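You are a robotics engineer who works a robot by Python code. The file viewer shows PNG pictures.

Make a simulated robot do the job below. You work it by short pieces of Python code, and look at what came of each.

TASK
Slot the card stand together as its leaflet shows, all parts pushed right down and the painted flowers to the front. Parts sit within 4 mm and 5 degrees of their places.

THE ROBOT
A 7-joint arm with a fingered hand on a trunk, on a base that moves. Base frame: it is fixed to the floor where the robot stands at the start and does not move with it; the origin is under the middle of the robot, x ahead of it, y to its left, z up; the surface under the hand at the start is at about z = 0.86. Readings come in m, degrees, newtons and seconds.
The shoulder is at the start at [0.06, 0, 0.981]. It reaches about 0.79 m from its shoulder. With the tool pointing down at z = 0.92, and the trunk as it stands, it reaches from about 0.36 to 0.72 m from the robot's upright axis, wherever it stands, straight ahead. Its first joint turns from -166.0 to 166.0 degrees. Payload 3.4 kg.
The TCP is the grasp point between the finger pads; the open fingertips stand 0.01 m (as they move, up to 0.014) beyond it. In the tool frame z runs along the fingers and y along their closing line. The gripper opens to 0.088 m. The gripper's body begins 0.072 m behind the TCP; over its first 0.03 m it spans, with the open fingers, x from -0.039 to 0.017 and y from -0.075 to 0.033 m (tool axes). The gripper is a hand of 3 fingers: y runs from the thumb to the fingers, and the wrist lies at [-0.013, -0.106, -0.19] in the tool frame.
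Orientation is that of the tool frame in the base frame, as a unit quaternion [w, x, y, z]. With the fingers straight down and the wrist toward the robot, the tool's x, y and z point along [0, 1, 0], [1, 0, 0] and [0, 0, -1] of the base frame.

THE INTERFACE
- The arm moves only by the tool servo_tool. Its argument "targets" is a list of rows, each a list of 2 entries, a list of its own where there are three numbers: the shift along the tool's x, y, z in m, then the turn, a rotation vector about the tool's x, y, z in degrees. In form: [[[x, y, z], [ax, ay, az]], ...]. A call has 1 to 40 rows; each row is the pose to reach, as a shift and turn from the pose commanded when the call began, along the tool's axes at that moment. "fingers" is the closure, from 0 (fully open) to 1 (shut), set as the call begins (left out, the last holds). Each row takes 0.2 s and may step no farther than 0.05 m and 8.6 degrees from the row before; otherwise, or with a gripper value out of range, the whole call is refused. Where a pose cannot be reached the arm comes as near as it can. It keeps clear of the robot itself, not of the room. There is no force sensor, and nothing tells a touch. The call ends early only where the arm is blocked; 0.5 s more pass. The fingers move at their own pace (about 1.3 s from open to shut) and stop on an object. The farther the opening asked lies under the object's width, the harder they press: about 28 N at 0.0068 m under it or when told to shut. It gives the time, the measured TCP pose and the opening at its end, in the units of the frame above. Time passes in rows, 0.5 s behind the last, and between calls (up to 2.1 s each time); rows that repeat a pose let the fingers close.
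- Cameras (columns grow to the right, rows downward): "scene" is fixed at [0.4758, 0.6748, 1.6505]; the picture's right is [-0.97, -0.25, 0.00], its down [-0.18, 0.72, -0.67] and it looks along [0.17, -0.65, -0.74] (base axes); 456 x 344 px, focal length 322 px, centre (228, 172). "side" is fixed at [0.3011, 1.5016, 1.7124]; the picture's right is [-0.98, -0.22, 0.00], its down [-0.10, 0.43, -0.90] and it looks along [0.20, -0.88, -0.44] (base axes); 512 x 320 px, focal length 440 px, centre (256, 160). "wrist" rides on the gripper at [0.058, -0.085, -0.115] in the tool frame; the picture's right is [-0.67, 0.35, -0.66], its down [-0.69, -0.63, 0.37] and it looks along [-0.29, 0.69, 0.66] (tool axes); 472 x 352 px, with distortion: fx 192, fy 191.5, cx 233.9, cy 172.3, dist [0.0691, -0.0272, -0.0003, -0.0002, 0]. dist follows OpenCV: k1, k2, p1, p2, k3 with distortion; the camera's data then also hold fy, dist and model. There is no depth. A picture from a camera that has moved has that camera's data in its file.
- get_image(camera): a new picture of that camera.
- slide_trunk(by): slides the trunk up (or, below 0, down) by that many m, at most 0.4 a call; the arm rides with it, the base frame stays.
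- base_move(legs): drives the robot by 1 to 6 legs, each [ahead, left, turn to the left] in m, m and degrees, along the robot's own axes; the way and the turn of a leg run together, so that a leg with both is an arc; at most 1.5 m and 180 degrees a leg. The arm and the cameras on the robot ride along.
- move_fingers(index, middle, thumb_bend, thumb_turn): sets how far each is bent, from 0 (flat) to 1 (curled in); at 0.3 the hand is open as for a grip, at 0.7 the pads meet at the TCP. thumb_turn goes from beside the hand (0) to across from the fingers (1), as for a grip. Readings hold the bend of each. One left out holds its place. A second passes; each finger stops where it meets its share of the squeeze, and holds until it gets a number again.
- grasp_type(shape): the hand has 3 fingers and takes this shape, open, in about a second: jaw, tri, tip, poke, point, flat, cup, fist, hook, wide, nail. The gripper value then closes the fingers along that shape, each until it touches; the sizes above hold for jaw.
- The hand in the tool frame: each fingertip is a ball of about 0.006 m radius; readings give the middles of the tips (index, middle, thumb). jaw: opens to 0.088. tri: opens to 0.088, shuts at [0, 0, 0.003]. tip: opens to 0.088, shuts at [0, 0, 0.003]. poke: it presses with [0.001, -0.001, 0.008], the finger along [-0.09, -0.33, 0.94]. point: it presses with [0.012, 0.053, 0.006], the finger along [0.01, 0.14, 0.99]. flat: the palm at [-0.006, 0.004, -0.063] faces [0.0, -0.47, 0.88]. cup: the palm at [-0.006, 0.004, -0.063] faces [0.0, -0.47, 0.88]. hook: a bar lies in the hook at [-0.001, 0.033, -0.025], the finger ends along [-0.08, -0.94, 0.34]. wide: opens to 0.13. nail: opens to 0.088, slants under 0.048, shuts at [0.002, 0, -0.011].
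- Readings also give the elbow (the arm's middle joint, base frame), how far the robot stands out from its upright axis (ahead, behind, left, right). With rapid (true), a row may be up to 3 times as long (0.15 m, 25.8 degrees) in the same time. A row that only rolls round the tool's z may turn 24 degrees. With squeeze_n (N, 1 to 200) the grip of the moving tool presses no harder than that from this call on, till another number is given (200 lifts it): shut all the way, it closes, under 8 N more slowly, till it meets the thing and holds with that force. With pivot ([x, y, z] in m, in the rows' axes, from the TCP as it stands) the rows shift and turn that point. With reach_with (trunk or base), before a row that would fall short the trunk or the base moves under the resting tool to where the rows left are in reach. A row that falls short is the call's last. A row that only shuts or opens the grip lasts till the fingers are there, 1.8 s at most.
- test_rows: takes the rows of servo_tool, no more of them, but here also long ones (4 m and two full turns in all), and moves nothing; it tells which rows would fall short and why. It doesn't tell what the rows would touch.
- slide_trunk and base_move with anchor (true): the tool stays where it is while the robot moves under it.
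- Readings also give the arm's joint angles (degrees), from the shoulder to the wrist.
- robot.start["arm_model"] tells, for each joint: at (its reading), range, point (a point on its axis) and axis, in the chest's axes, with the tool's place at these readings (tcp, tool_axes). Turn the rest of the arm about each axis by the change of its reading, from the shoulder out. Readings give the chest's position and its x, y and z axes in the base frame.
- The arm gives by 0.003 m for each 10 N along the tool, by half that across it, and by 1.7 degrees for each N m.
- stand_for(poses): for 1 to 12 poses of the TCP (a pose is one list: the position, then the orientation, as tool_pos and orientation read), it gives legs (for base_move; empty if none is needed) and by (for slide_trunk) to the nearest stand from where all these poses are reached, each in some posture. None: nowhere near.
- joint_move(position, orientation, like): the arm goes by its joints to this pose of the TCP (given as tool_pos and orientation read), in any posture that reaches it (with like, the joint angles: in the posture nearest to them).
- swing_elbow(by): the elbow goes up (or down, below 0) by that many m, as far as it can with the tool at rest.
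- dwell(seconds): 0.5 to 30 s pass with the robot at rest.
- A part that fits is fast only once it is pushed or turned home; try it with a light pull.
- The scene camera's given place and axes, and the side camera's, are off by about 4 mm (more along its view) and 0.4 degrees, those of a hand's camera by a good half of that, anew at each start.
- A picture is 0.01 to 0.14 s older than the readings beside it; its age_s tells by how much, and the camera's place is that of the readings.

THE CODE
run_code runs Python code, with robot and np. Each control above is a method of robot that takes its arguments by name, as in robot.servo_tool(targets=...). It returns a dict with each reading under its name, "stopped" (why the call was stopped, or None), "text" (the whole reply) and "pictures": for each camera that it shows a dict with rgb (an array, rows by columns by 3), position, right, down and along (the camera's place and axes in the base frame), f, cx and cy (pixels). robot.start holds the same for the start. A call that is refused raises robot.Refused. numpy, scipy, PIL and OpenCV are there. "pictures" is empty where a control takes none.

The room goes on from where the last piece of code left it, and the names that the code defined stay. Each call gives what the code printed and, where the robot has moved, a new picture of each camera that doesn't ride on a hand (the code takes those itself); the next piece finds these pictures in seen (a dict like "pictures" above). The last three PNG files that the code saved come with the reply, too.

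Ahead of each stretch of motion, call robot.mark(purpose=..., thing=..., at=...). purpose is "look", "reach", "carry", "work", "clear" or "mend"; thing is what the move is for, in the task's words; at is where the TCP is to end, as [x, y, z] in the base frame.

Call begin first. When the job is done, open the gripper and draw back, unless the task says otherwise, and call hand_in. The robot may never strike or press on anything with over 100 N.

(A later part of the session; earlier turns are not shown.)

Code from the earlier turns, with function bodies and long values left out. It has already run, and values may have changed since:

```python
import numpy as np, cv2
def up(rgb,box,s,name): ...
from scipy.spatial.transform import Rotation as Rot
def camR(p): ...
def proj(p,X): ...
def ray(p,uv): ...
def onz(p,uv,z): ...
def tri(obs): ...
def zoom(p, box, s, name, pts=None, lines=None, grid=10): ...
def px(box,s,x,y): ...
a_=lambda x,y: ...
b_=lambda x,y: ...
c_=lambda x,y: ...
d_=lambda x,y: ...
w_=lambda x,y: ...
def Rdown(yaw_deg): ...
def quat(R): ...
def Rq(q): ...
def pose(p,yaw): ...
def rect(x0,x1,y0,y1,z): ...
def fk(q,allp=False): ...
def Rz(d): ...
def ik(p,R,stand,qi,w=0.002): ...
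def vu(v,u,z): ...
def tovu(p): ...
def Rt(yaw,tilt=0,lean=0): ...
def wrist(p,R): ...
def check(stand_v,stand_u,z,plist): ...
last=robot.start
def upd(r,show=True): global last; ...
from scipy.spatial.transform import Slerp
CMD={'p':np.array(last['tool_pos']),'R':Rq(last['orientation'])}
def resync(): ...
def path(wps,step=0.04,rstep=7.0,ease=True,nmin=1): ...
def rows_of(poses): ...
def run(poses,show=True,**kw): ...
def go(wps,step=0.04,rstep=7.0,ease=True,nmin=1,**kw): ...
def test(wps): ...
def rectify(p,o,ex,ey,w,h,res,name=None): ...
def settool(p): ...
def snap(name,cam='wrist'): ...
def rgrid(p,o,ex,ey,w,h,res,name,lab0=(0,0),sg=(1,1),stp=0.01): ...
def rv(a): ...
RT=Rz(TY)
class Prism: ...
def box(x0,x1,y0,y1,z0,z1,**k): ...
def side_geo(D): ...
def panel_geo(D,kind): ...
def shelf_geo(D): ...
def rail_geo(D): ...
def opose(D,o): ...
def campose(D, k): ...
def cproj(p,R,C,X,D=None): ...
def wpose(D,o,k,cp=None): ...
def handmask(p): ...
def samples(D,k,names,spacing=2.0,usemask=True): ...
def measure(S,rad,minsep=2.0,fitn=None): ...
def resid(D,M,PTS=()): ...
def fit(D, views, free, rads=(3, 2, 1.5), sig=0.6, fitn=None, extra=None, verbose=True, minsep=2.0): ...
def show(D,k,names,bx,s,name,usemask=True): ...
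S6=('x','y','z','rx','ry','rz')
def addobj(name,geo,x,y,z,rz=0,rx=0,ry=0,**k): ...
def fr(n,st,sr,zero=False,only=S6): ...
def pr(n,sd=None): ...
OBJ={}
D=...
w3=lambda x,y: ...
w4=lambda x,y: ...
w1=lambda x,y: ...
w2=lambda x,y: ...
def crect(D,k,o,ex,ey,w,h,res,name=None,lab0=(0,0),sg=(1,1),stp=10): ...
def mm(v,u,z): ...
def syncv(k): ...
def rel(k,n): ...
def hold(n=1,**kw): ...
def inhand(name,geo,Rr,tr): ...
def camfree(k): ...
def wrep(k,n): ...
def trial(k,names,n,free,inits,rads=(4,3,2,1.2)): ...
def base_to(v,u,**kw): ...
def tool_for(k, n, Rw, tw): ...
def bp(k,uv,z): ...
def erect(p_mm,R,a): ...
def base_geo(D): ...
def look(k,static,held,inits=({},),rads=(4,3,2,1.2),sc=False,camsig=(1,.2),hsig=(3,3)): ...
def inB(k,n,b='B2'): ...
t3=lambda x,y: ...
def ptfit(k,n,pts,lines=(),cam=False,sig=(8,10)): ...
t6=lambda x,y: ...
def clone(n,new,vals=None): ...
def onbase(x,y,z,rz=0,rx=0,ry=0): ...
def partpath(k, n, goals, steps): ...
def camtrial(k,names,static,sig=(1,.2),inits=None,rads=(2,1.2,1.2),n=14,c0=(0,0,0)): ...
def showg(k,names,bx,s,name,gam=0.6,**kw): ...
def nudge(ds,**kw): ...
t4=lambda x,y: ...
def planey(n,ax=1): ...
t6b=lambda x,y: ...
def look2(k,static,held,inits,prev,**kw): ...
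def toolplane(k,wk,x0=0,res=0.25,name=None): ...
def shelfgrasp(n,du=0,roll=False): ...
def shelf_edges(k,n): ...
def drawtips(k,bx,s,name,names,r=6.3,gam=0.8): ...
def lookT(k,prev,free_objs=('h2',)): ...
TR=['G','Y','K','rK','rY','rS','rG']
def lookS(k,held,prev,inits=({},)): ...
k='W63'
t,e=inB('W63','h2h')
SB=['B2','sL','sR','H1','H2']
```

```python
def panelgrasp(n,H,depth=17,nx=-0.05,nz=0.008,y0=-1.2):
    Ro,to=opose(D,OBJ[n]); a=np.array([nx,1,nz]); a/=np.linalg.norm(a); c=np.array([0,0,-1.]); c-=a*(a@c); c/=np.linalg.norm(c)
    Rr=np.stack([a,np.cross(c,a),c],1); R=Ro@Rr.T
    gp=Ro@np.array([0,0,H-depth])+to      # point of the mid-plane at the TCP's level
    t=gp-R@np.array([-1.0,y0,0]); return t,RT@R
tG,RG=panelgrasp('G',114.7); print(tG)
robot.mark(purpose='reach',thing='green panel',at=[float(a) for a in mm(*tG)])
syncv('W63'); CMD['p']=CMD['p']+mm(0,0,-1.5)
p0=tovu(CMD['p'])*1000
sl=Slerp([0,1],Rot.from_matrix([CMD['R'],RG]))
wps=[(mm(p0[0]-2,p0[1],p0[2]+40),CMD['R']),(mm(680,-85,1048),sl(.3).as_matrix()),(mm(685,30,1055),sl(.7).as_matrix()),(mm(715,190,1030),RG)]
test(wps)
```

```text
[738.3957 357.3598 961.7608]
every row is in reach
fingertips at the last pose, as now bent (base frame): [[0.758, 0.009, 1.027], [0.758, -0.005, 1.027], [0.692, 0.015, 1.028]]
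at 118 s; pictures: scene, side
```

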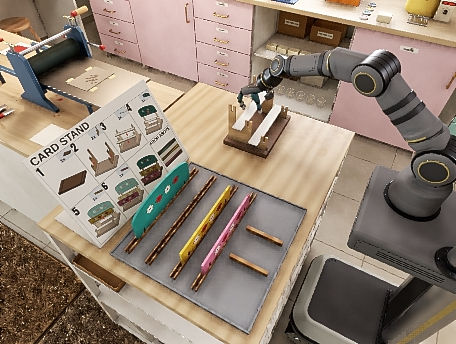

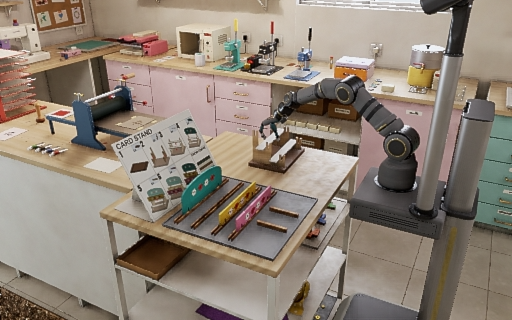

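```python
go(wps,step=0.042)
base_to(0.0476,0.200)
go([(mm(735,357,1012),RG),(mm(tG[0],tG[1],997),RG)],step=0.03,fingers=0.55)
k='W64'; snap(k)
camtrial(k,TR,TR,(2.5,.4),n=16); cp=campose(D,k); print(cp[3])
showg(k,TR,(0,0,472,352),2.6,'a.png',gam=0.8)
```

```text
t 121.1 stop None pos [0.7417 0.0101 1.0299] vu [0.7162 0.193  1.0299] q [0.004, 0.775, 0.631, 0.001] open 0.0545 
  joints [-30.5, 49.2, -29.8, 57.1, 20.1, 41.2, 3.8] robot [0.0563, 0.0279, -14.5] chest [0.0553, 0.0279, 1.1008] 
  tips [[0.0041, 0.0222, 0.0031], [-0.0087, 0.0218, 0.0027], [-0.0021, -0.0465, 0.0023]] bend [0.55, 0.55, 0.36, 1.0]
  rows 11 err vu mm [ 1.2  3.  -0.1] rot(tool) [ 0.04 -0.04  0.33]
t 122.8 stop None pos [0.7794 0.1636 1.031 ] vu [0.7148 0.351  1.031 ] q [0.004, 0.775, 0.632, 0.001] open 0.0545 
  joints [-30.5, 49.2, -29.8, 57.1, 20.1, 41.3, 3.8] robot [0.0939, 0.1768, -13.9] chest [0.0928, 0.1805, 1.101] 
  tips [[0.0041, 0.0222, 0.0031], [-0.0087, 0.0218, 0.0027], [-0.0021, -0.0465, 0.0023]] bend [0.55, 0.55, 0.36, 1.0]
robot vu [  0.0473   0.1945 -13.9   ]
t 123.7 stop None pos [0.8041 0.1635 0.9934] vu [0.7388 0.357  0.9934] q [0.004, 0.775, 0.632, 0.001] open 0.0416 
  joints [-27.3, 58.7, -28.5, 46.6, 20.9, 41.8, 5.7] robot [0.0938, 0.1767, -13.9] chest [0.0927, 0.1801, 1.101] 
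  tips [[0.0051, 0.0227, 0.0034], [-0.009, 0.0252, 0.003], [0.0003, -0.0302, 0.0033]] bend [0.54, 0.53, 0.48, 1.0]
  rows 2 err vu mm [ 0.4 -0.3 -3.6] rot(tool) [ 0.04 -0.04  0.24]
cam W64 752 1029 [ 1.41 -0.53  0.1   0.17 -0.02 -0.04] [752, 752, 752, 752, 752]
[739.2873 357.4127 993.0437]
at 124 s; pictures: scene, side, a.png
```

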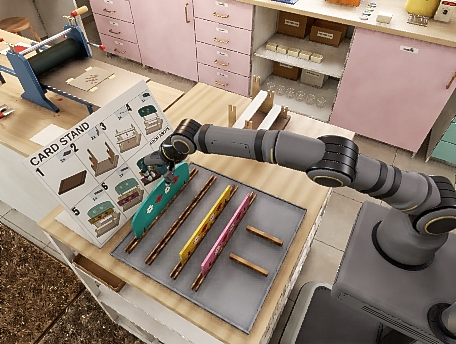

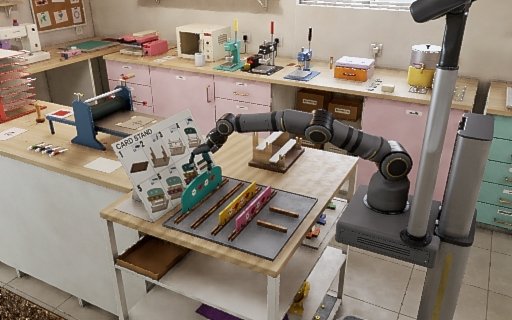

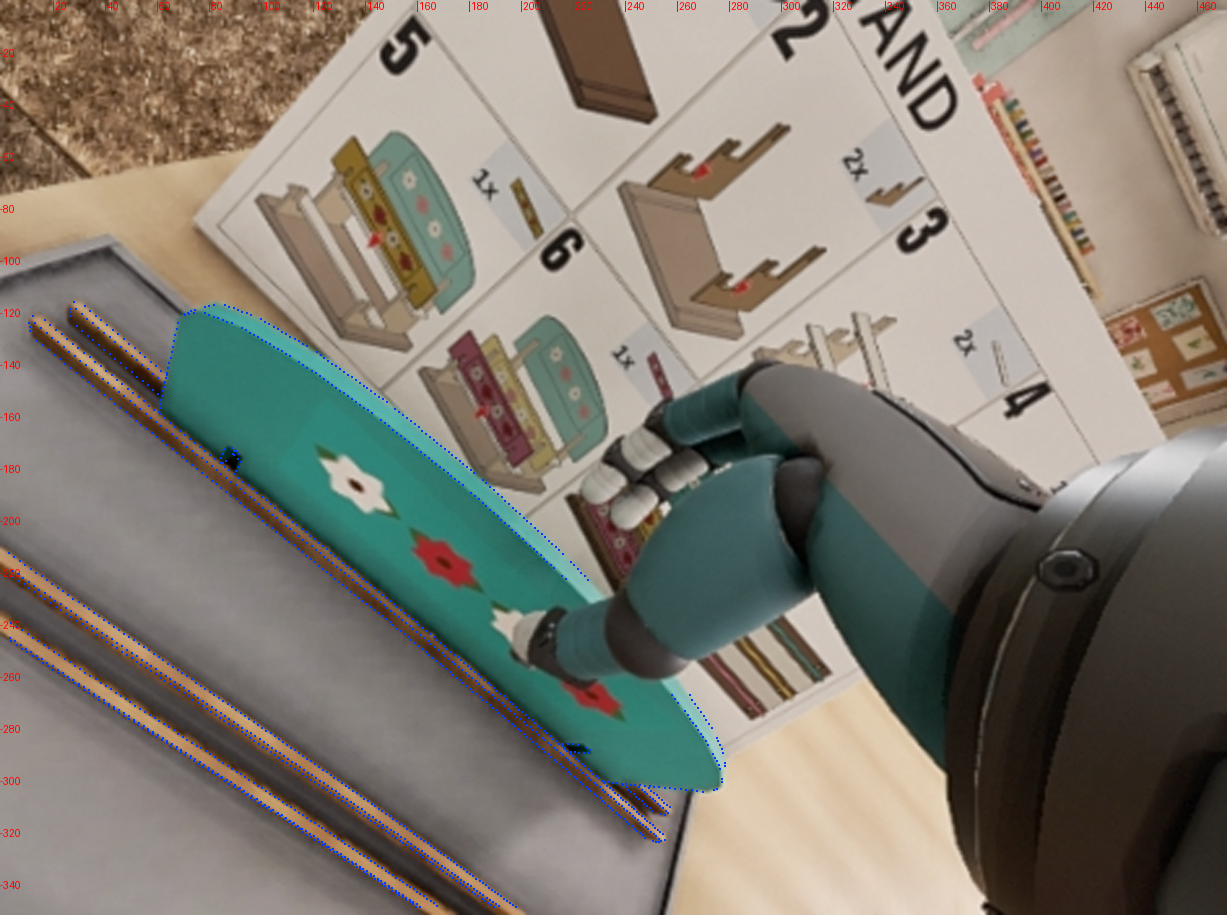

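```python
syncv(k)
tG[2]=959.5
go([(mm(*tG),RG)],step=0.02,fingers=0.7,squeeze_n=10)
k='W65'; snap(k)
camtrial(k,TR,TR,(2,.3),c0=[D['W64.'+a] for a in 'xyz'],n=8); cp=campose(D,k); print(cp[3]); print(np.round(rel(k,'G')[1],2),np.round(rel(k,'G')[0],3))
```

```text
t 124.9 stop None pos [0.8046 0.1651 0.9627] vu [0.7389 0.3587 0.9627] q [0.006, 0.772, 0.635, 0.005] open 0.0264 
  joints [-27.3, 60.3, -27.1, 49.7, 21.4, 36.6, 4.6] robot [0.0938, 0.1767, -13.9] chest [0.0928, 0.1801, 1.101] 
  tips [[0.0046, 0.0196, 0.003], [-0.0083, 0.0192, 0.0026], [0.0, -0.0203, 0.0023]] bend [0.58, 0.58, 0.58, 1.0]
  rows 3 err vu mm [0.5 1.4 3.2] rot(tool) [-0.42  0.17 -0.24]
cam W65 894 1260 [ 1.05 -0.94 -1.48  0.02  0.04 -0.1 ] [894, 894, 894, 894, 894]
[740.1893 358.1364 961.8123]
[-1.76 -4.09 97.72] [[-0.054  0.999  0.001]
 [ 0.998  0.054  0.011]
 [ 0.011  0.002 -1.   ]]
at 125 s; pictures: scene, side
```

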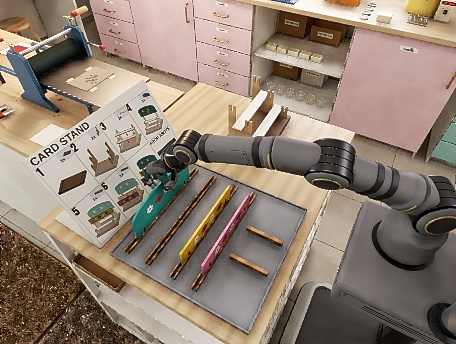

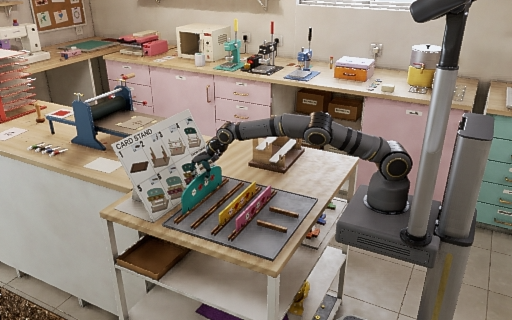

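```python
run([(CMD['p']+mm(-1.2,-0.5,-1.0),CMD['R'])],fingers=1.0)
if last['opening']>0.004: hold(1,fingers=1.0)
k='W66'; snap(k)
camtrial(k,TR,[n for n in TR if n!='G'],(2,.3),c0=[D['W65.'+a] for a in 'xyz'],n=8); cp=campose(D,k); print(cp[3])
trial(k,TR,'G',fr('G',2,2),[{},{'ry':1},{'ry':-1}],(3,2,1.2))
print(np.round(rel(k,'G')[1],2),np.round(rel(k,'G')[0],3))
showg(k,TR,(0,0,472,352),2.6,'a.png',gam=0.8)
```

```text
t 125.6 stop None pos [0.8046 0.1651 0.9626] vu [0.7389 0.3587 0.9626] q [0.006, 0.772, 0.635, 0.005] open 0.0115 
  joints [-27.5, 60.1, -27.1, 50.3, 21.4, 36.2, 4.6] robot [0.0938, 0.1767, -13.9] chest [0.0928, 0.1801, 1.101] 
  tips [[0.0051, 0.0102, 0.0042], [-0.0081, 0.0121, 0.0035], [0.0002, -0.0127, 0.0032]] bend [0.65, 0.64, 0.64, 1.0]
  rows 1 err vu mm [1.7 1.9 4.1] rot(tool) [-0.42  0.17 -0.24]
t 126.5 stop None pos [0.8042 0.1646 0.9621] vu [0.7386 0.3581 0.9621] q [0.006, 0.773, 0.635, 0.005] open 0.0017 
  joints [-27.5, 59.9, -27.1, 50.6, 21.4, 36.0, 4.5] robot [0.0938, 0.1767, -13.9] chest [0.0928, 0.1801, 1.101] 
  tips [[0.0053, 0.0051, 0.0044], [-0.009, 0.0055, 0.003], [0.0006, -0.0092, 0.0011]] bend [0.69, 0.7, 0.68, 1.0]
  rows 1 err vu mm [1.4 1.3 3.6] rot(tool) [-0.42  0.17 -0.17]
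cam W66 774 1021 [ 0.22 -2.13 -0.97 -0.21  0.02 -0.11] [773, 773, 773, 773, 773]
[738.6495 357.8489 960.2866]
{} 181.7 290 [737.14, 356.09, 863.34, 0.02, 0.29, 0.33]
{'ry': 1} 181.7 290 [737.14, 356.1, 863.33, 0.01, 0.3, 0.33]
{'ry': -1} 181.6 290 [737.14, 356.09, 863.36, 0.02, 0.29, 0.33]
[-1.75 -3.29 96.91] [[-0.05   0.999  0.   ]
 [ 0.999  0.05   0.023]
 [ 0.023  0.002 -1.   ]]
at 127 s; pictures: scene, side, a.png
```

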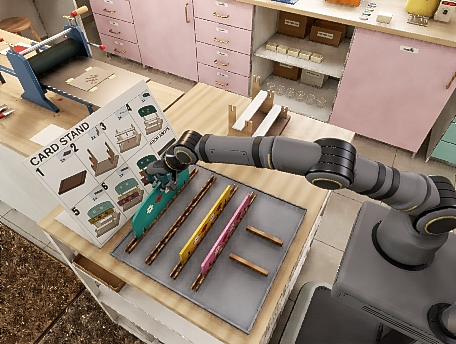

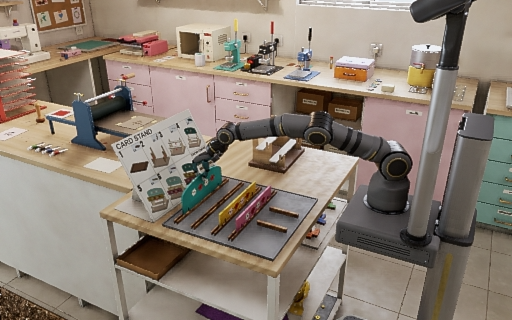

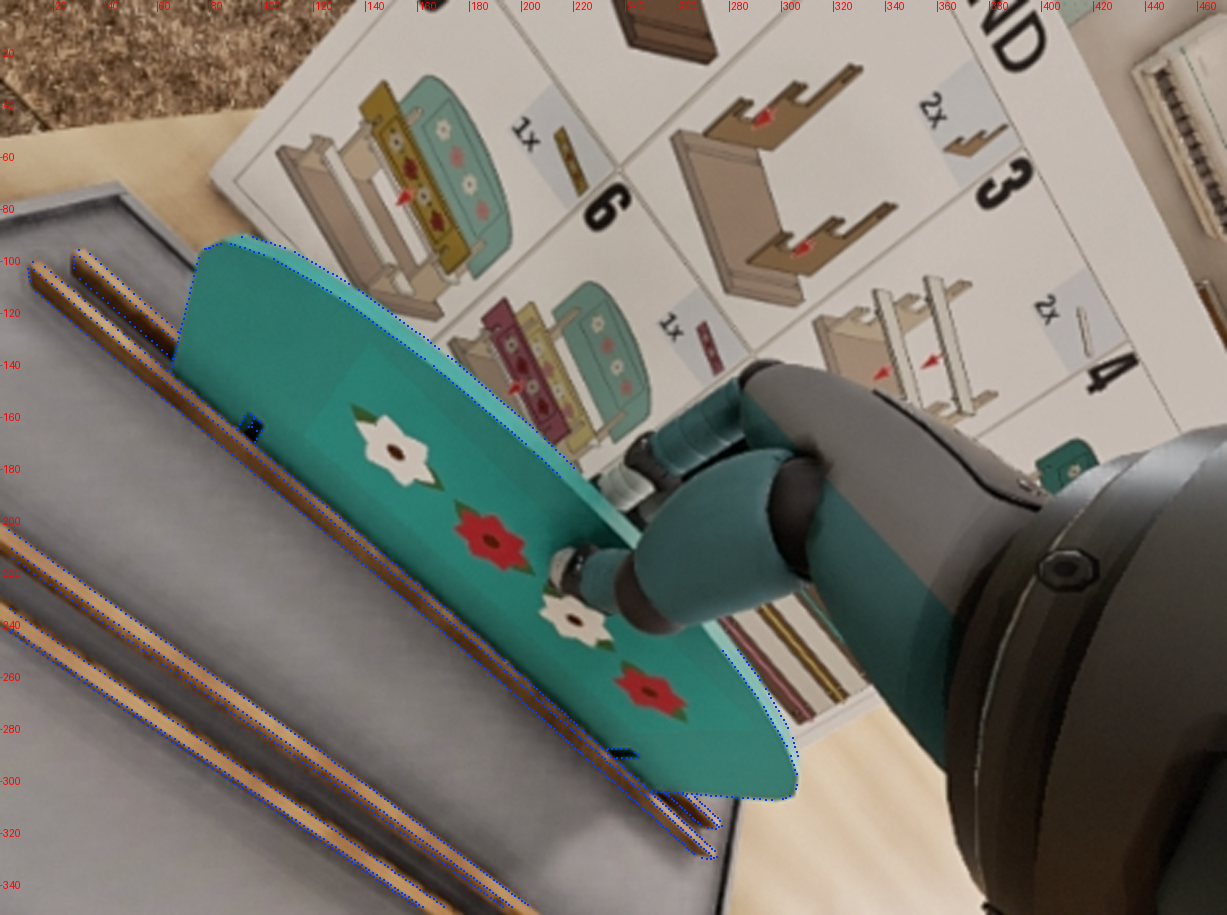

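```python
inhand('Gh','g',*rel('W66','G'))
syncv('W66'); p0=tovu(CMD['p'])*1000
pf,Rf=tool_for('W66','Gh',*onbase(62.4,0,95.7))
robot.mark(purpose='carry',thing='green panel',at=[float(a) for a in pf])
wps=[(mm(p0[0],p0[1],p0[2]+25),CMD['R']),(mm(728,357,1050),CMD['R']),(mm(703,350,1143),CMD['R'])]
test(wps)
go(wps,step=0.032)
k='W67'; snap(k)
TR=['Y','K','rK','rY','rS','rG']
for a in S6: D[k+'.'+a]=0.
trial(k,['Gh'],'Gh',fr('Gh',3,3),[{},{'rx':1.5},{'rx':-1.5},{'rz':1},{'rz':-1}],(4,3,2,1.2))
wrep(k,'Gh')
showg(k,TR+['Gh'],(0,0,472,352),2.6,'a.png',gam=0.8)
```

```text
every row is in reach
fingertips at the last pose, as now bent (base frame): [[0.773, 0.169, 1.14], [0.77, 0.156, 1.141], [0.758, 0.167, 1.142]]
t 128.4 stop None pos [0.766  0.1666 1.1436] vu [0.7011 0.3506 1.1436] q [0.006, 0.773, 0.635, 0.005] open 0.0018 
  joints [-28.3, 43.6, -29.5, 44.5, 16.6, 57.7, 5.6] robot [0.0938, 0.1767, -13.9] chest [0.0927, 0.1801, 1.101] 
  tips [[0.0053, 0.0051, 0.0044], [-0.0092, 0.0057, 0.0034], [0.0006, -0.0092, 0.0011]] bend [0.7, 0.7, 0.68, 1.0]
  rows 7 err vu mm [-1.9  0.6  0.6] rot(tool) [ 0.1  -0.04  0.07]
{} 50.8 149 [-1.78, -4.36, 96.21, 0.73, 0.35, -1.38]
{'rx': 1.5} 72.5 226 [-1.35, -7.14, 93.42, 2.92, 3.66, -4.69]
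{'rx': -1.5} 61.8 190 [-2.24, -5.22, 95.12, -0.5, 0.5, -2.01]
{'rz': 1} 50.8 156 [-1.84, -3.2, 97.63, 1.58, -0.59, -0.35]
{'rz': -1} 63.7 190 [-0.9, -6.47, 93.57, -0.59, 1.38, -2.84]
Gh in W67 pos [ 694.69  349.76 1050.06] yaw,pitch,roll [5.21 3.35 3.69]
at 128 s; pictures: scene, side, a.png
```

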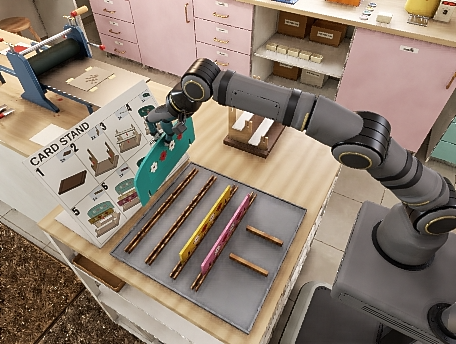

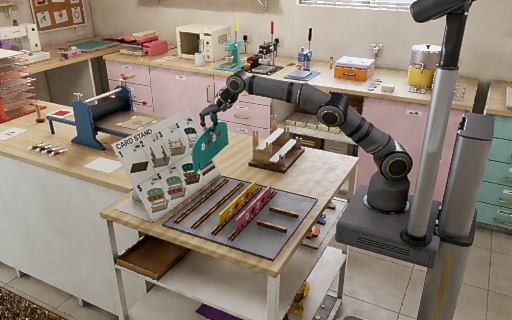

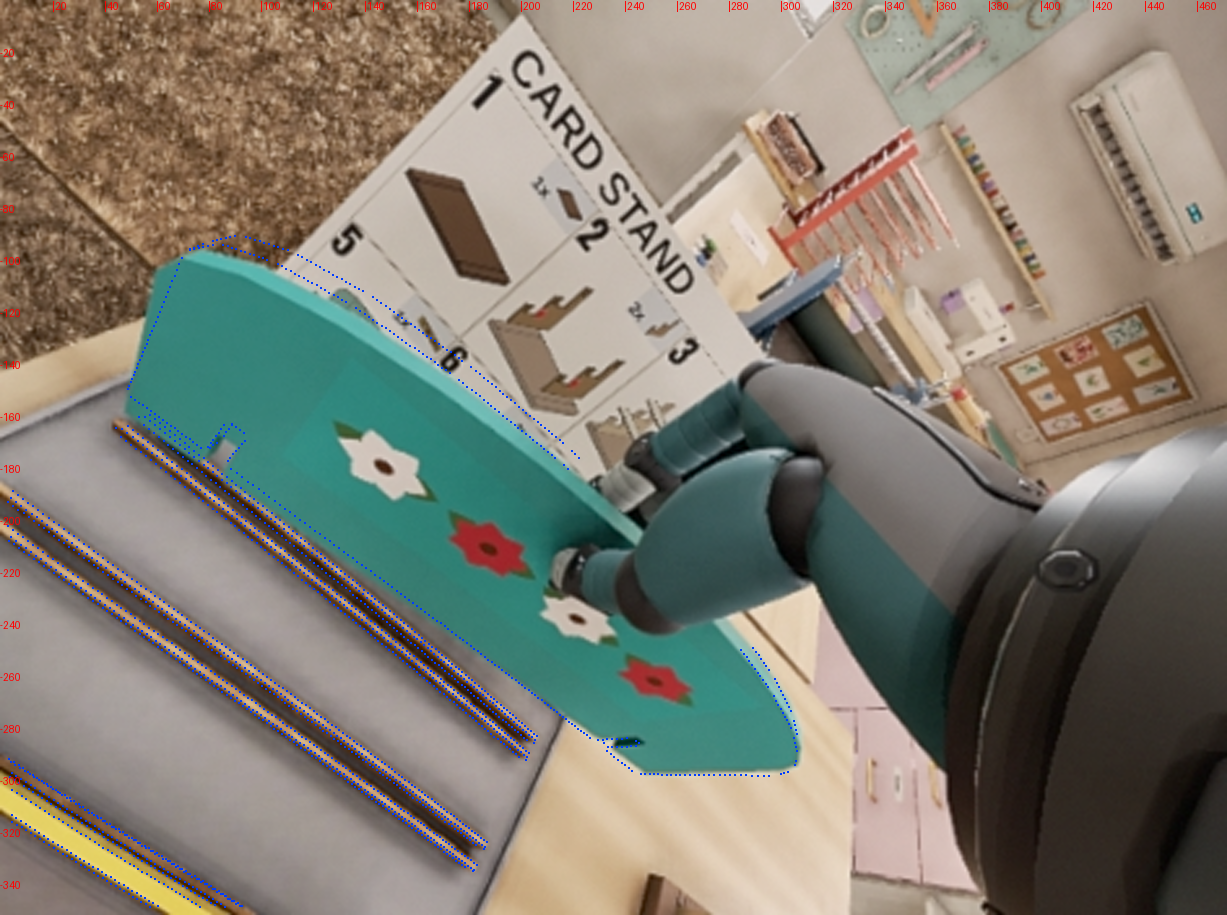

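```python
def gripfit(k,names,n,grid,rads=(4,3,2,1.2),piv=(0,-1.2,3),top=3):
    R0,t0=opose(D,OBJ[n]); geo=OBJ[n]['geo']; piv=np.array(piv,float); res=[]
    for g in grid:
        Q=rv(list(g)); inhand(n,geo,Q@R0,Q@(t0-piv)+piv)
        fit(D,{k:names},fr(n,3,3),rads=rads,fitn=[n],verbose=False)
        r=np.concatenate(resid(D,fit.M)); sc=np.sum(np.exp(-(r/0.3)**2)); res.append((sc,len(r),g,opose(D,OBJ[n])))
    res.sort(key=lambda z:-z[0])
    for sc,m,g,(R,t) in res[:top]: print(n,g,round(sc),m,np.round(t,2),'normal',np.round(R[:,0],4),'long',np.round(R[:,1],4))
    inhand(n,geo,*res[0][3])
inhand('Gh','g',*rel('W66','G'))
gripfit(k,['Gh'],'Gh',[(a,b,c) for a in (-1,1) for b in (0,1.5) for c in (-6,-4.5,-3,-1.5)])
wrep(k,'Gh')
showg(k,['Gh'],(30,80,330,320),3.8,'a.png',gam=0.8)
```

```text
Gh (-1, 0, -6) 278 415 [-2.34 -7.19 96.79] normal [0.0372 0.9971 0.0666] long [ 0.9993 -0.0375  0.0024]
Gh (-1, 0, -4.5) 278 415 [-2.34 -7.19 96.79] normal [0.0372 0.9971 0.0666] long [ 0.9993 -0.0375  0.0024]
Gh (-1, 1.5, -6) 278 415 [-2.34 -7.19 96.79] normal [0.0372 0.9971 0.0666] long [ 0.9993 -0.0375  0.0024]
Gh in W67 pos [ 694.75  348.77 1046.69] yaw,pitch,roll [ 5.34  3.08 -0.12]
at 128 s; pictures: a.png
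```

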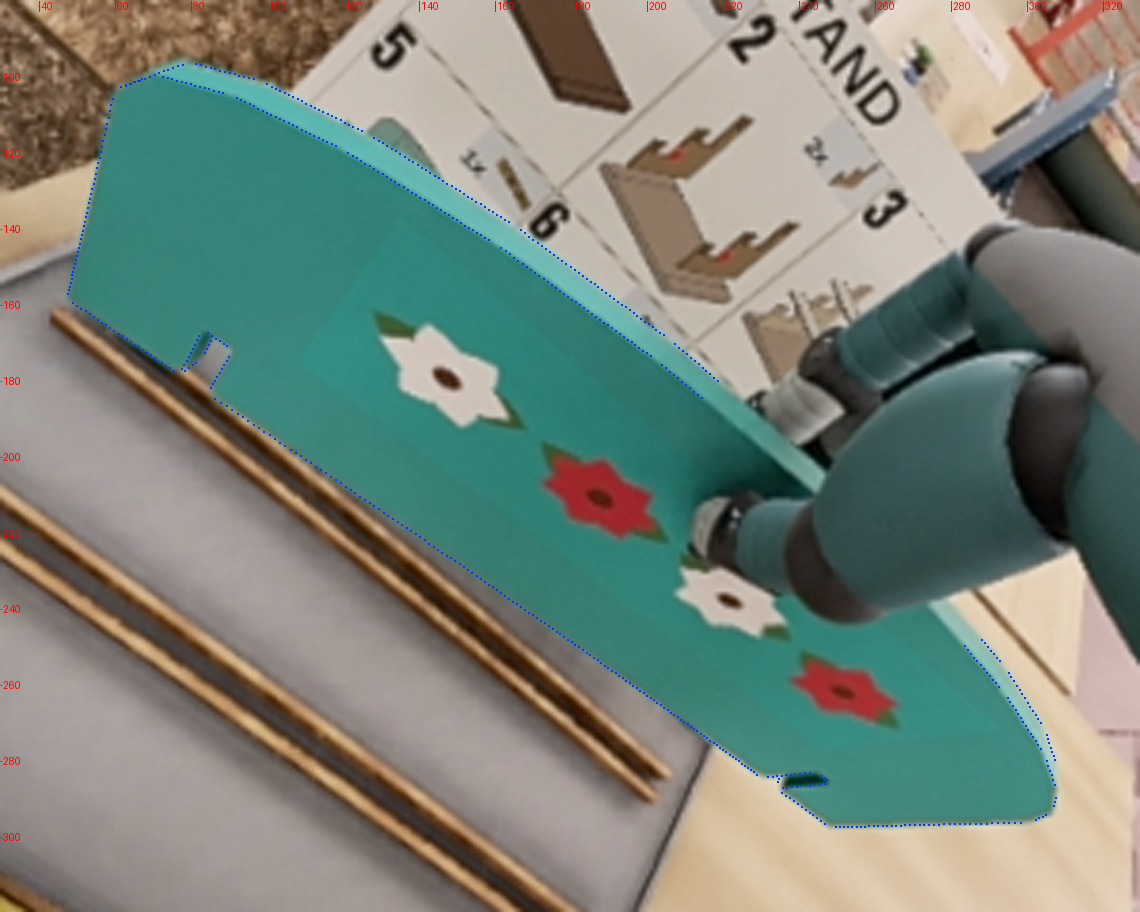

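```python
base_to(0.0476,-0.03)
ph,Rh=tool_for(k,'Gh',*onbase(62.4,0,162))
print(tovu(ph))
sl=Slerp([0,1],Rot.from_matrix([CMD['R'],Rh]))
p0=tovu(CMD['p'])*1000; print(p0)
wps=[(mm(tovu(ph)[0]*1000-1,-40,1143),Rh),(ph,Rh)]
test(wps+[tool_for(k,'Gh',*onbase(62.4,0,92))])
```

```text
t 129.9 stop None pos [ 0.7069 -0.0543  1.1436] vu [0.6984 0.122  1.1436] q [0.005, 0.773, 0.634, 0.006] open 0.0017 
  joints [-28.3, 43.6, -29.5, 44.4, 16.6, 57.7, 5.6] robot [0.0361, -0.0408, -14.6] chest [0.0346, -0.0393, 1.1008] 
  tips [[0.0062, 0.0035, 0.0027], [-0.0096, 0.0064, 0.0025], [-0.001, -0.0097, 0.0022]] bend [0.7, 0.69, 0.68, 1.0]
robot vu [  0.0451  -0.0306 -14.6   ]
[ 0.7103 -0.1077  1.1359]
[ 698.4093  121.986  1143.6   ]
every row is in reach
fingertips at the last pose, as now bent (base frame): [[0.669, -0.272, 1.063], [0.668, -0.288, 1.063], [0.655, -0.275, 1.063]]
at 130 s; pictures: scene, side
```

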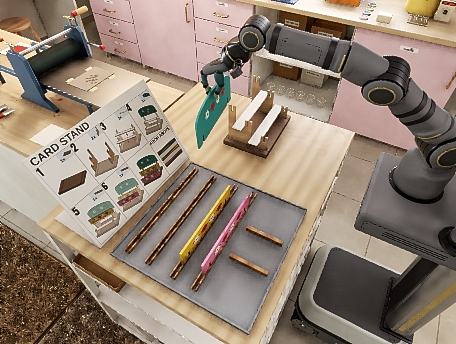

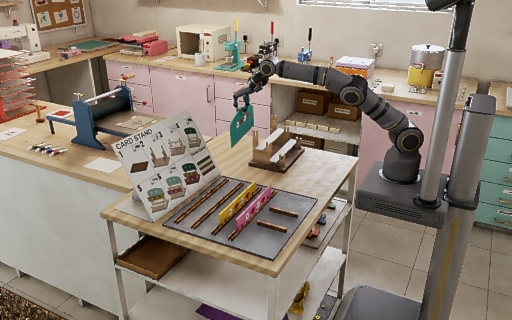

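```python
k='W68'; snap(k)
for a in S6: D[k+'.'+a]=0.
gripfit(k,['Gh'],'Gh',[(0,0,0),(1,0,0),(-1,0,0),(0,0,1.5),(0,0,-1.5),(0,0,3),(0,1.5,0),(0,-1.5,0)],top=2)
wrep(k,'Gh')
ph,Rh=tool_for(k,'Gh',*onbase(62.4,0,162))
wps=[(mm(tovu(ph)[0]*1000-1,-40,1143),Rh),(ph,Rh)]
go(wps,step=0.032)
k='W69'; snap(k)
for a in S6: D[k+'.'+a]=0.
gripfit(k,['Gh'],'Gh',[(0,0,0),(1,0,0),(-1,0,0),(0,0,1.5),(0,0,-1.5),(0,0,3),(0,1.5,0),(0,-1.5,0)],top=2)
camtrial(k,SB+['Gh'],SB,(2.5,.4),n=20); inB(k,'Gh')
showg(k,SB+['Gh'],(0,40,340,352),3.4,'a.png',gam=0.8)
```

```text
Gh (0, 0, -1.5) 275 407 [ 0.02 -7.48 96.81] normal [0.1099 0.9916 0.0675] long [ 0.9938 -0.1084 -0.0258]
Gh (0, -1.5, 0) 268 401 [-0.02 -7.49 96.77] normal [0.1104 0.9916 0.0675] long [ 0.9937 -0.1088 -0.0266]
Gh in W68 pos [ 692.98  122.48 1046.77] yaw,pitch,roll [9.45 3.06 1.61]
t 132.9 stop None pos [ 0.6621 -0.2764  1.1364] vu [ 0.7099 -0.1043  1.1364] q [0.034, 0.813, 0.581, 0.012] open 0.002 
  joints [-4.6, 38.1, -25.1, 55.2, 23.9, 49.2, -15.1] robot [0.036, -0.0411, -14.6] chest [0.0349, -0.0368, 1.1027] 
  tips [[0.0062, 0.0035, 0.0027], [-0.0092, 0.0069, 0.0034], [0.0007, -0.0087, 0.0016]] bend [0.7, 0.7, 0.68, 1.0]
  rows 9 err vu mm [-0.5  3.6  0.5] rot(tool) [ 0.04 -0.1  -0.06]
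Gh (0, 1.5, 0) 292 407 [ 2.34 -7.35 97.09] normal [0.1035 0.9924 0.0659] long [ 0.994  -0.101  -0.0412]
Gh (-1, 0, 0) 292 407 [ 2.34 -7.34 97.1 ] normal [0.1035 0.9924 0.0659] long [ 0.994  -0.1009 -0.0411]
cam W69 287 498 [-0.88 -1.83  0.08 -0.17  0.15 -0.09] [287, 287, 287, 287, 287]
Gh in base plate frame: pos [ 62.07   4.55 160.45] yaw,pitch,roll [-0.22 -0.05  0.95]
at 133 s; pictures: scene, side, a.png
```

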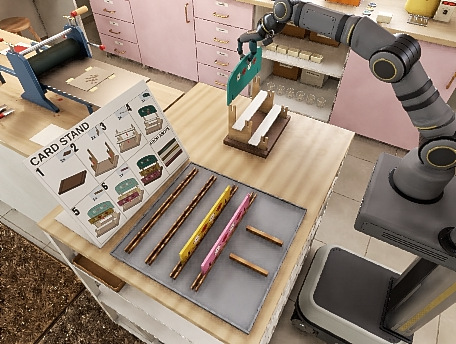

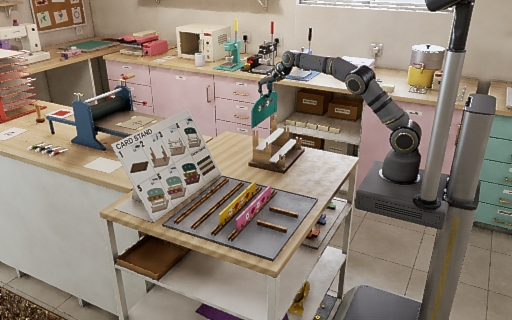

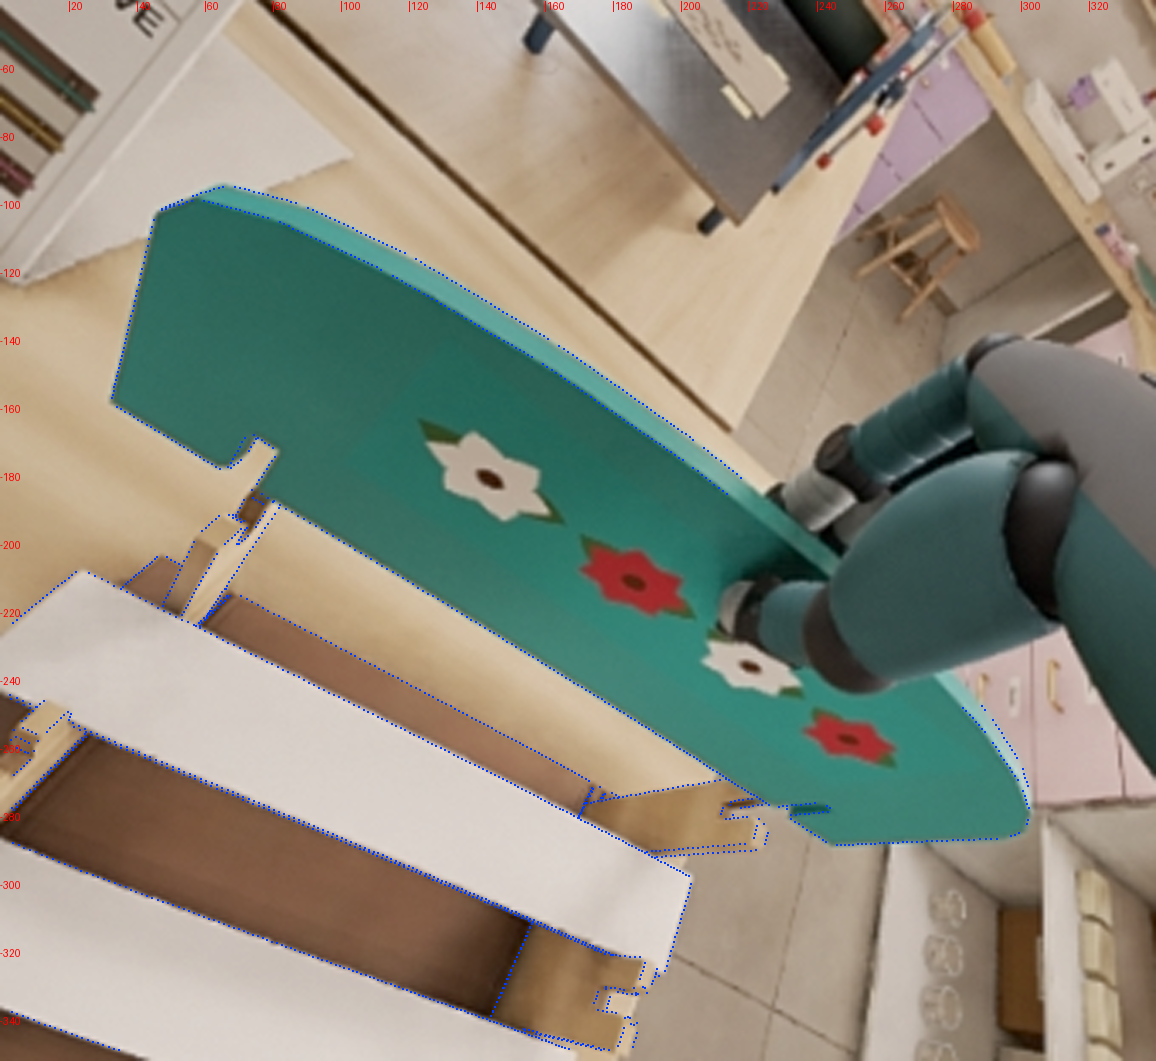

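```python
def panel_ends(k,n):
    Ro,to=wpose(D,OBJ[n],k); Rb,tb=opose(D,OBJ['B2'])
    for y in (100,-100):
        print('  notch',y,'mouth',np.round(Rb.T@(Ro@np.array([0,y,0])+to-tb),1),'top',np.round(Rb.T@(Ro@np.array([0,y,25])+to-tb),1))
GRID=[(0,0,0),(1,0,0),(-1,0,0),(0,0,1.5),(0,0,-1.5),(0,1.5,0),(0,-1.5,0)]
def lookP(k,held,prev,grid=GRID,nc=12,sides=True):
    snap(k); names=SB+[held]
    for a in S6: D[k+'.'+a]=D[prev+'.'+a]
    gripfit(k,names,held,grid,top=1)
    camtrial(k,names,SB,(1.5,.3),c0=[D[prev+'.'+a] for a in 'xyz'],n=nc)
    if sides:
        free={**fr(k,1,.3),**fr('sL',.2,.5,only=('x','y','rx')),**fr('sR',.2,.5,only=('x','y','rx'))}
        fit(D,{k:names},free,rads=(1.5,1.2),fitn=SB,verbose=False)
        r=np.concatenate(resid(D,fit.M)); print('static',round(np.sum(np.exp(-(r/0.35)**2))),len(r)); pr('sL'); pr('sR'); pr(k)
    print('tool',campose(D,k)[3]); inB(k,held); panel_ends(k,held)
syncv(k)
run(partpath(k,'Gh',[onbase(62.4,0,149.5)],[[0.6,1.0]]))
lookP('W70','Gh','W69'); k='W70'
showg(k,SB+['Gh'],(0,120,140,270),7,'a.png',gam=0.8)
showg(k,SB+['Gh'],(140,240,290,352),7,'b.png',gam=0.8)
```

```text
t 133.6 stop None pos [ 0.6627 -0.2804  1.1254] vu [ 0.7114 -0.108   1.1254] q [0.039, 0.813, 0.581, 0.006] open 0.002 
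  joints [-4.9, 38.3, -25.1, 56.6, 23.5, 47.5, -15.6] robot [0.036, -0.0411, -14.6] chest [0.035, -0.0369, 1.1027] 
  tips [[0.0062, 0.0035, 0.0027], [-0.0092, 0.0069, 0.0034], [0.0007, -0.0087, 0.0016]] bend [0.7, 0.7, 0.68, 1.0]
  rows 2 err vu mm [1.2 0.6 1.7] rot(tool) [-0.02 -0.1   0.34]
Gh (0, 0, -1.5) 288 405 [ 2.25 -7.48 97.08] normal [0.1027 0.9924 0.0673] long [ 0.9942 -0.1002 -0.0401]
cam W70 283 496 [-0.78 -0.78 -1.34 -0.06  0.18 -0.08] [283, 282, 282, 282, 282]
static 319 496
sL x=0.32 y=100.14 z=-14.31 rx=-0.39 ry=-0.13 rz=-0.13
sR x=0.04 y=-100.05 z=-14.30 rx=-0.41 ry=0.00 rz=0.00
W70 x=-0.92 y=-0.06 z=-1.36 rx=-0.10 ry=0.07 rz=-0.05
tool [ 710.4201 -107.4401 1124.9074]
Gh in base plate frame: pos [ 62.55   1.18 150.71] yaw,pitch,roll [-0.35  0.06 -0.02]
  notch 100 mouth [ 63.2 101.2 150.7] top [ 63.2 101.2 175.7]
  notch -100 mouth [ 61.9 -98.8 150.7] top [ 62.  -98.8 175.7]
at 134 s; pictures: scene, side, a.png, b.png
```

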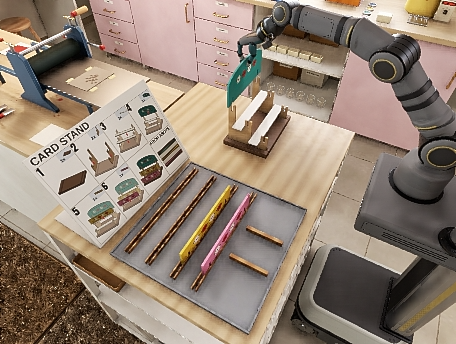

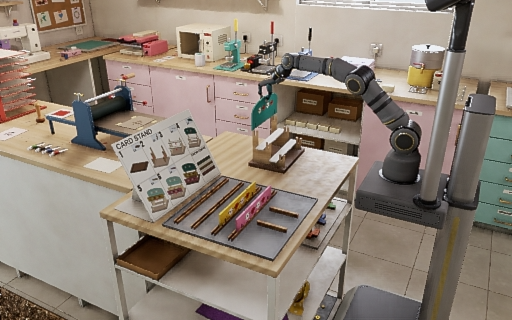

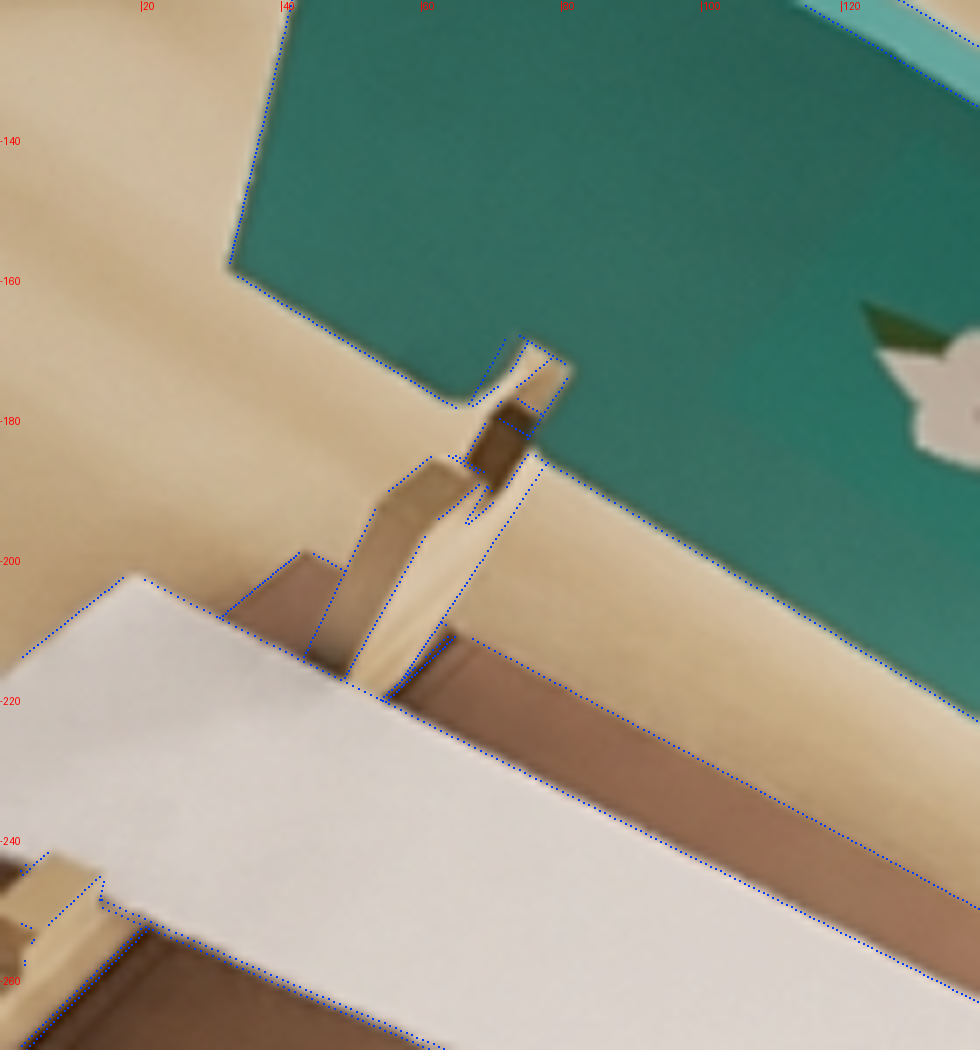

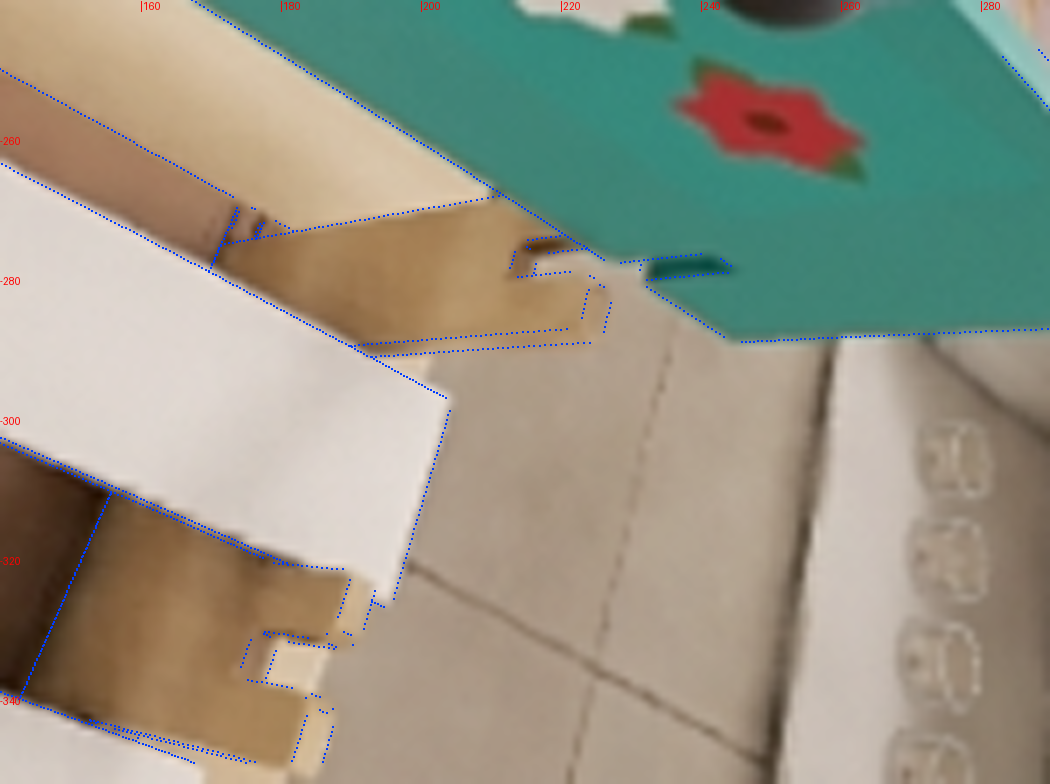

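```python
syncv(k)
run(partpath(k,'Gh',[onbase(62.1,0.9,147),onbase(62.1,0.9,124.5)],[[1.0],[0.3,0.7,1.0]]))
lookP('W71','Gh','W70'); k='W71'
showg(k,SB+['Gh'],(0,120,140,270),7,'a.png',gam=0.8)
showg(k,SB+['Gh'],(140,240,290,352),7,'b.png',gam=0.8)
```

```text
t 134.7 stop None pos [ 0.6631 -0.2794  1.1001] vu [ 0.7116 -0.107   1.1001] q [0.038, 0.81, 0.585, 0.006] open 0.002 
  joints [-5.0, 38.0, -23.9, 61.8, 24.2, 42.8, -17.6] robot [0.036, -0.0411, -14.6] chest [0.0349, -0.0369, 1.1027] 
  tips [[0.0062, 0.0035, 0.0027], [-0.0092, 0.0069, 0.0034], [0.0007, -0.0087, 0.0016]] bend [0.7, 0.7, 0.68, 1.0]
  rows 4 err vu mm [1.7 0.8 1.4] rot(tool) [ 0.13 -0.08 -0.19]
Gh (0, 1.5, 0) 280 388 [ 1.52 -7.14 97.18] normal [0.103  0.9925 0.0651] long [ 0.9944 -0.1012 -0.0307]
cam W71 321 511 [-0.29 -1.01 -1.54  0.05 -0.1  -0.02] [321, 320, 320, 320, 320]
static 341 495
sL x=0.14 y=100.13 z=-14.31 rx=-0.56 ry=-0.13 rz=-0.13
sR x=-0.17 y=-100.01 z=-14.30 rx=-0.53 ry=0.00 rz=0.00
W71 x=-0.53 y=-0.43 z=-1.59 rx=-0.02 ry=-0.21 rz=0.02
tool [ 709.9564 -106.5311 1099.252 ]
Gh in base plate frame: pos [ 62.42   1.06 125.  ] yaw,pitch,roll [ 0.11 -0.08 -0.73]
  notch 100 mouth [ 62.2 101.  123.7] top [ 62.2 101.4 148.7]
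  notch -100 mouth [ 62.6 -98.9 126.3] top [ 62.6 -98.6 151.3]
at 135 s; pictures: scene, side, a.png, b.png
```

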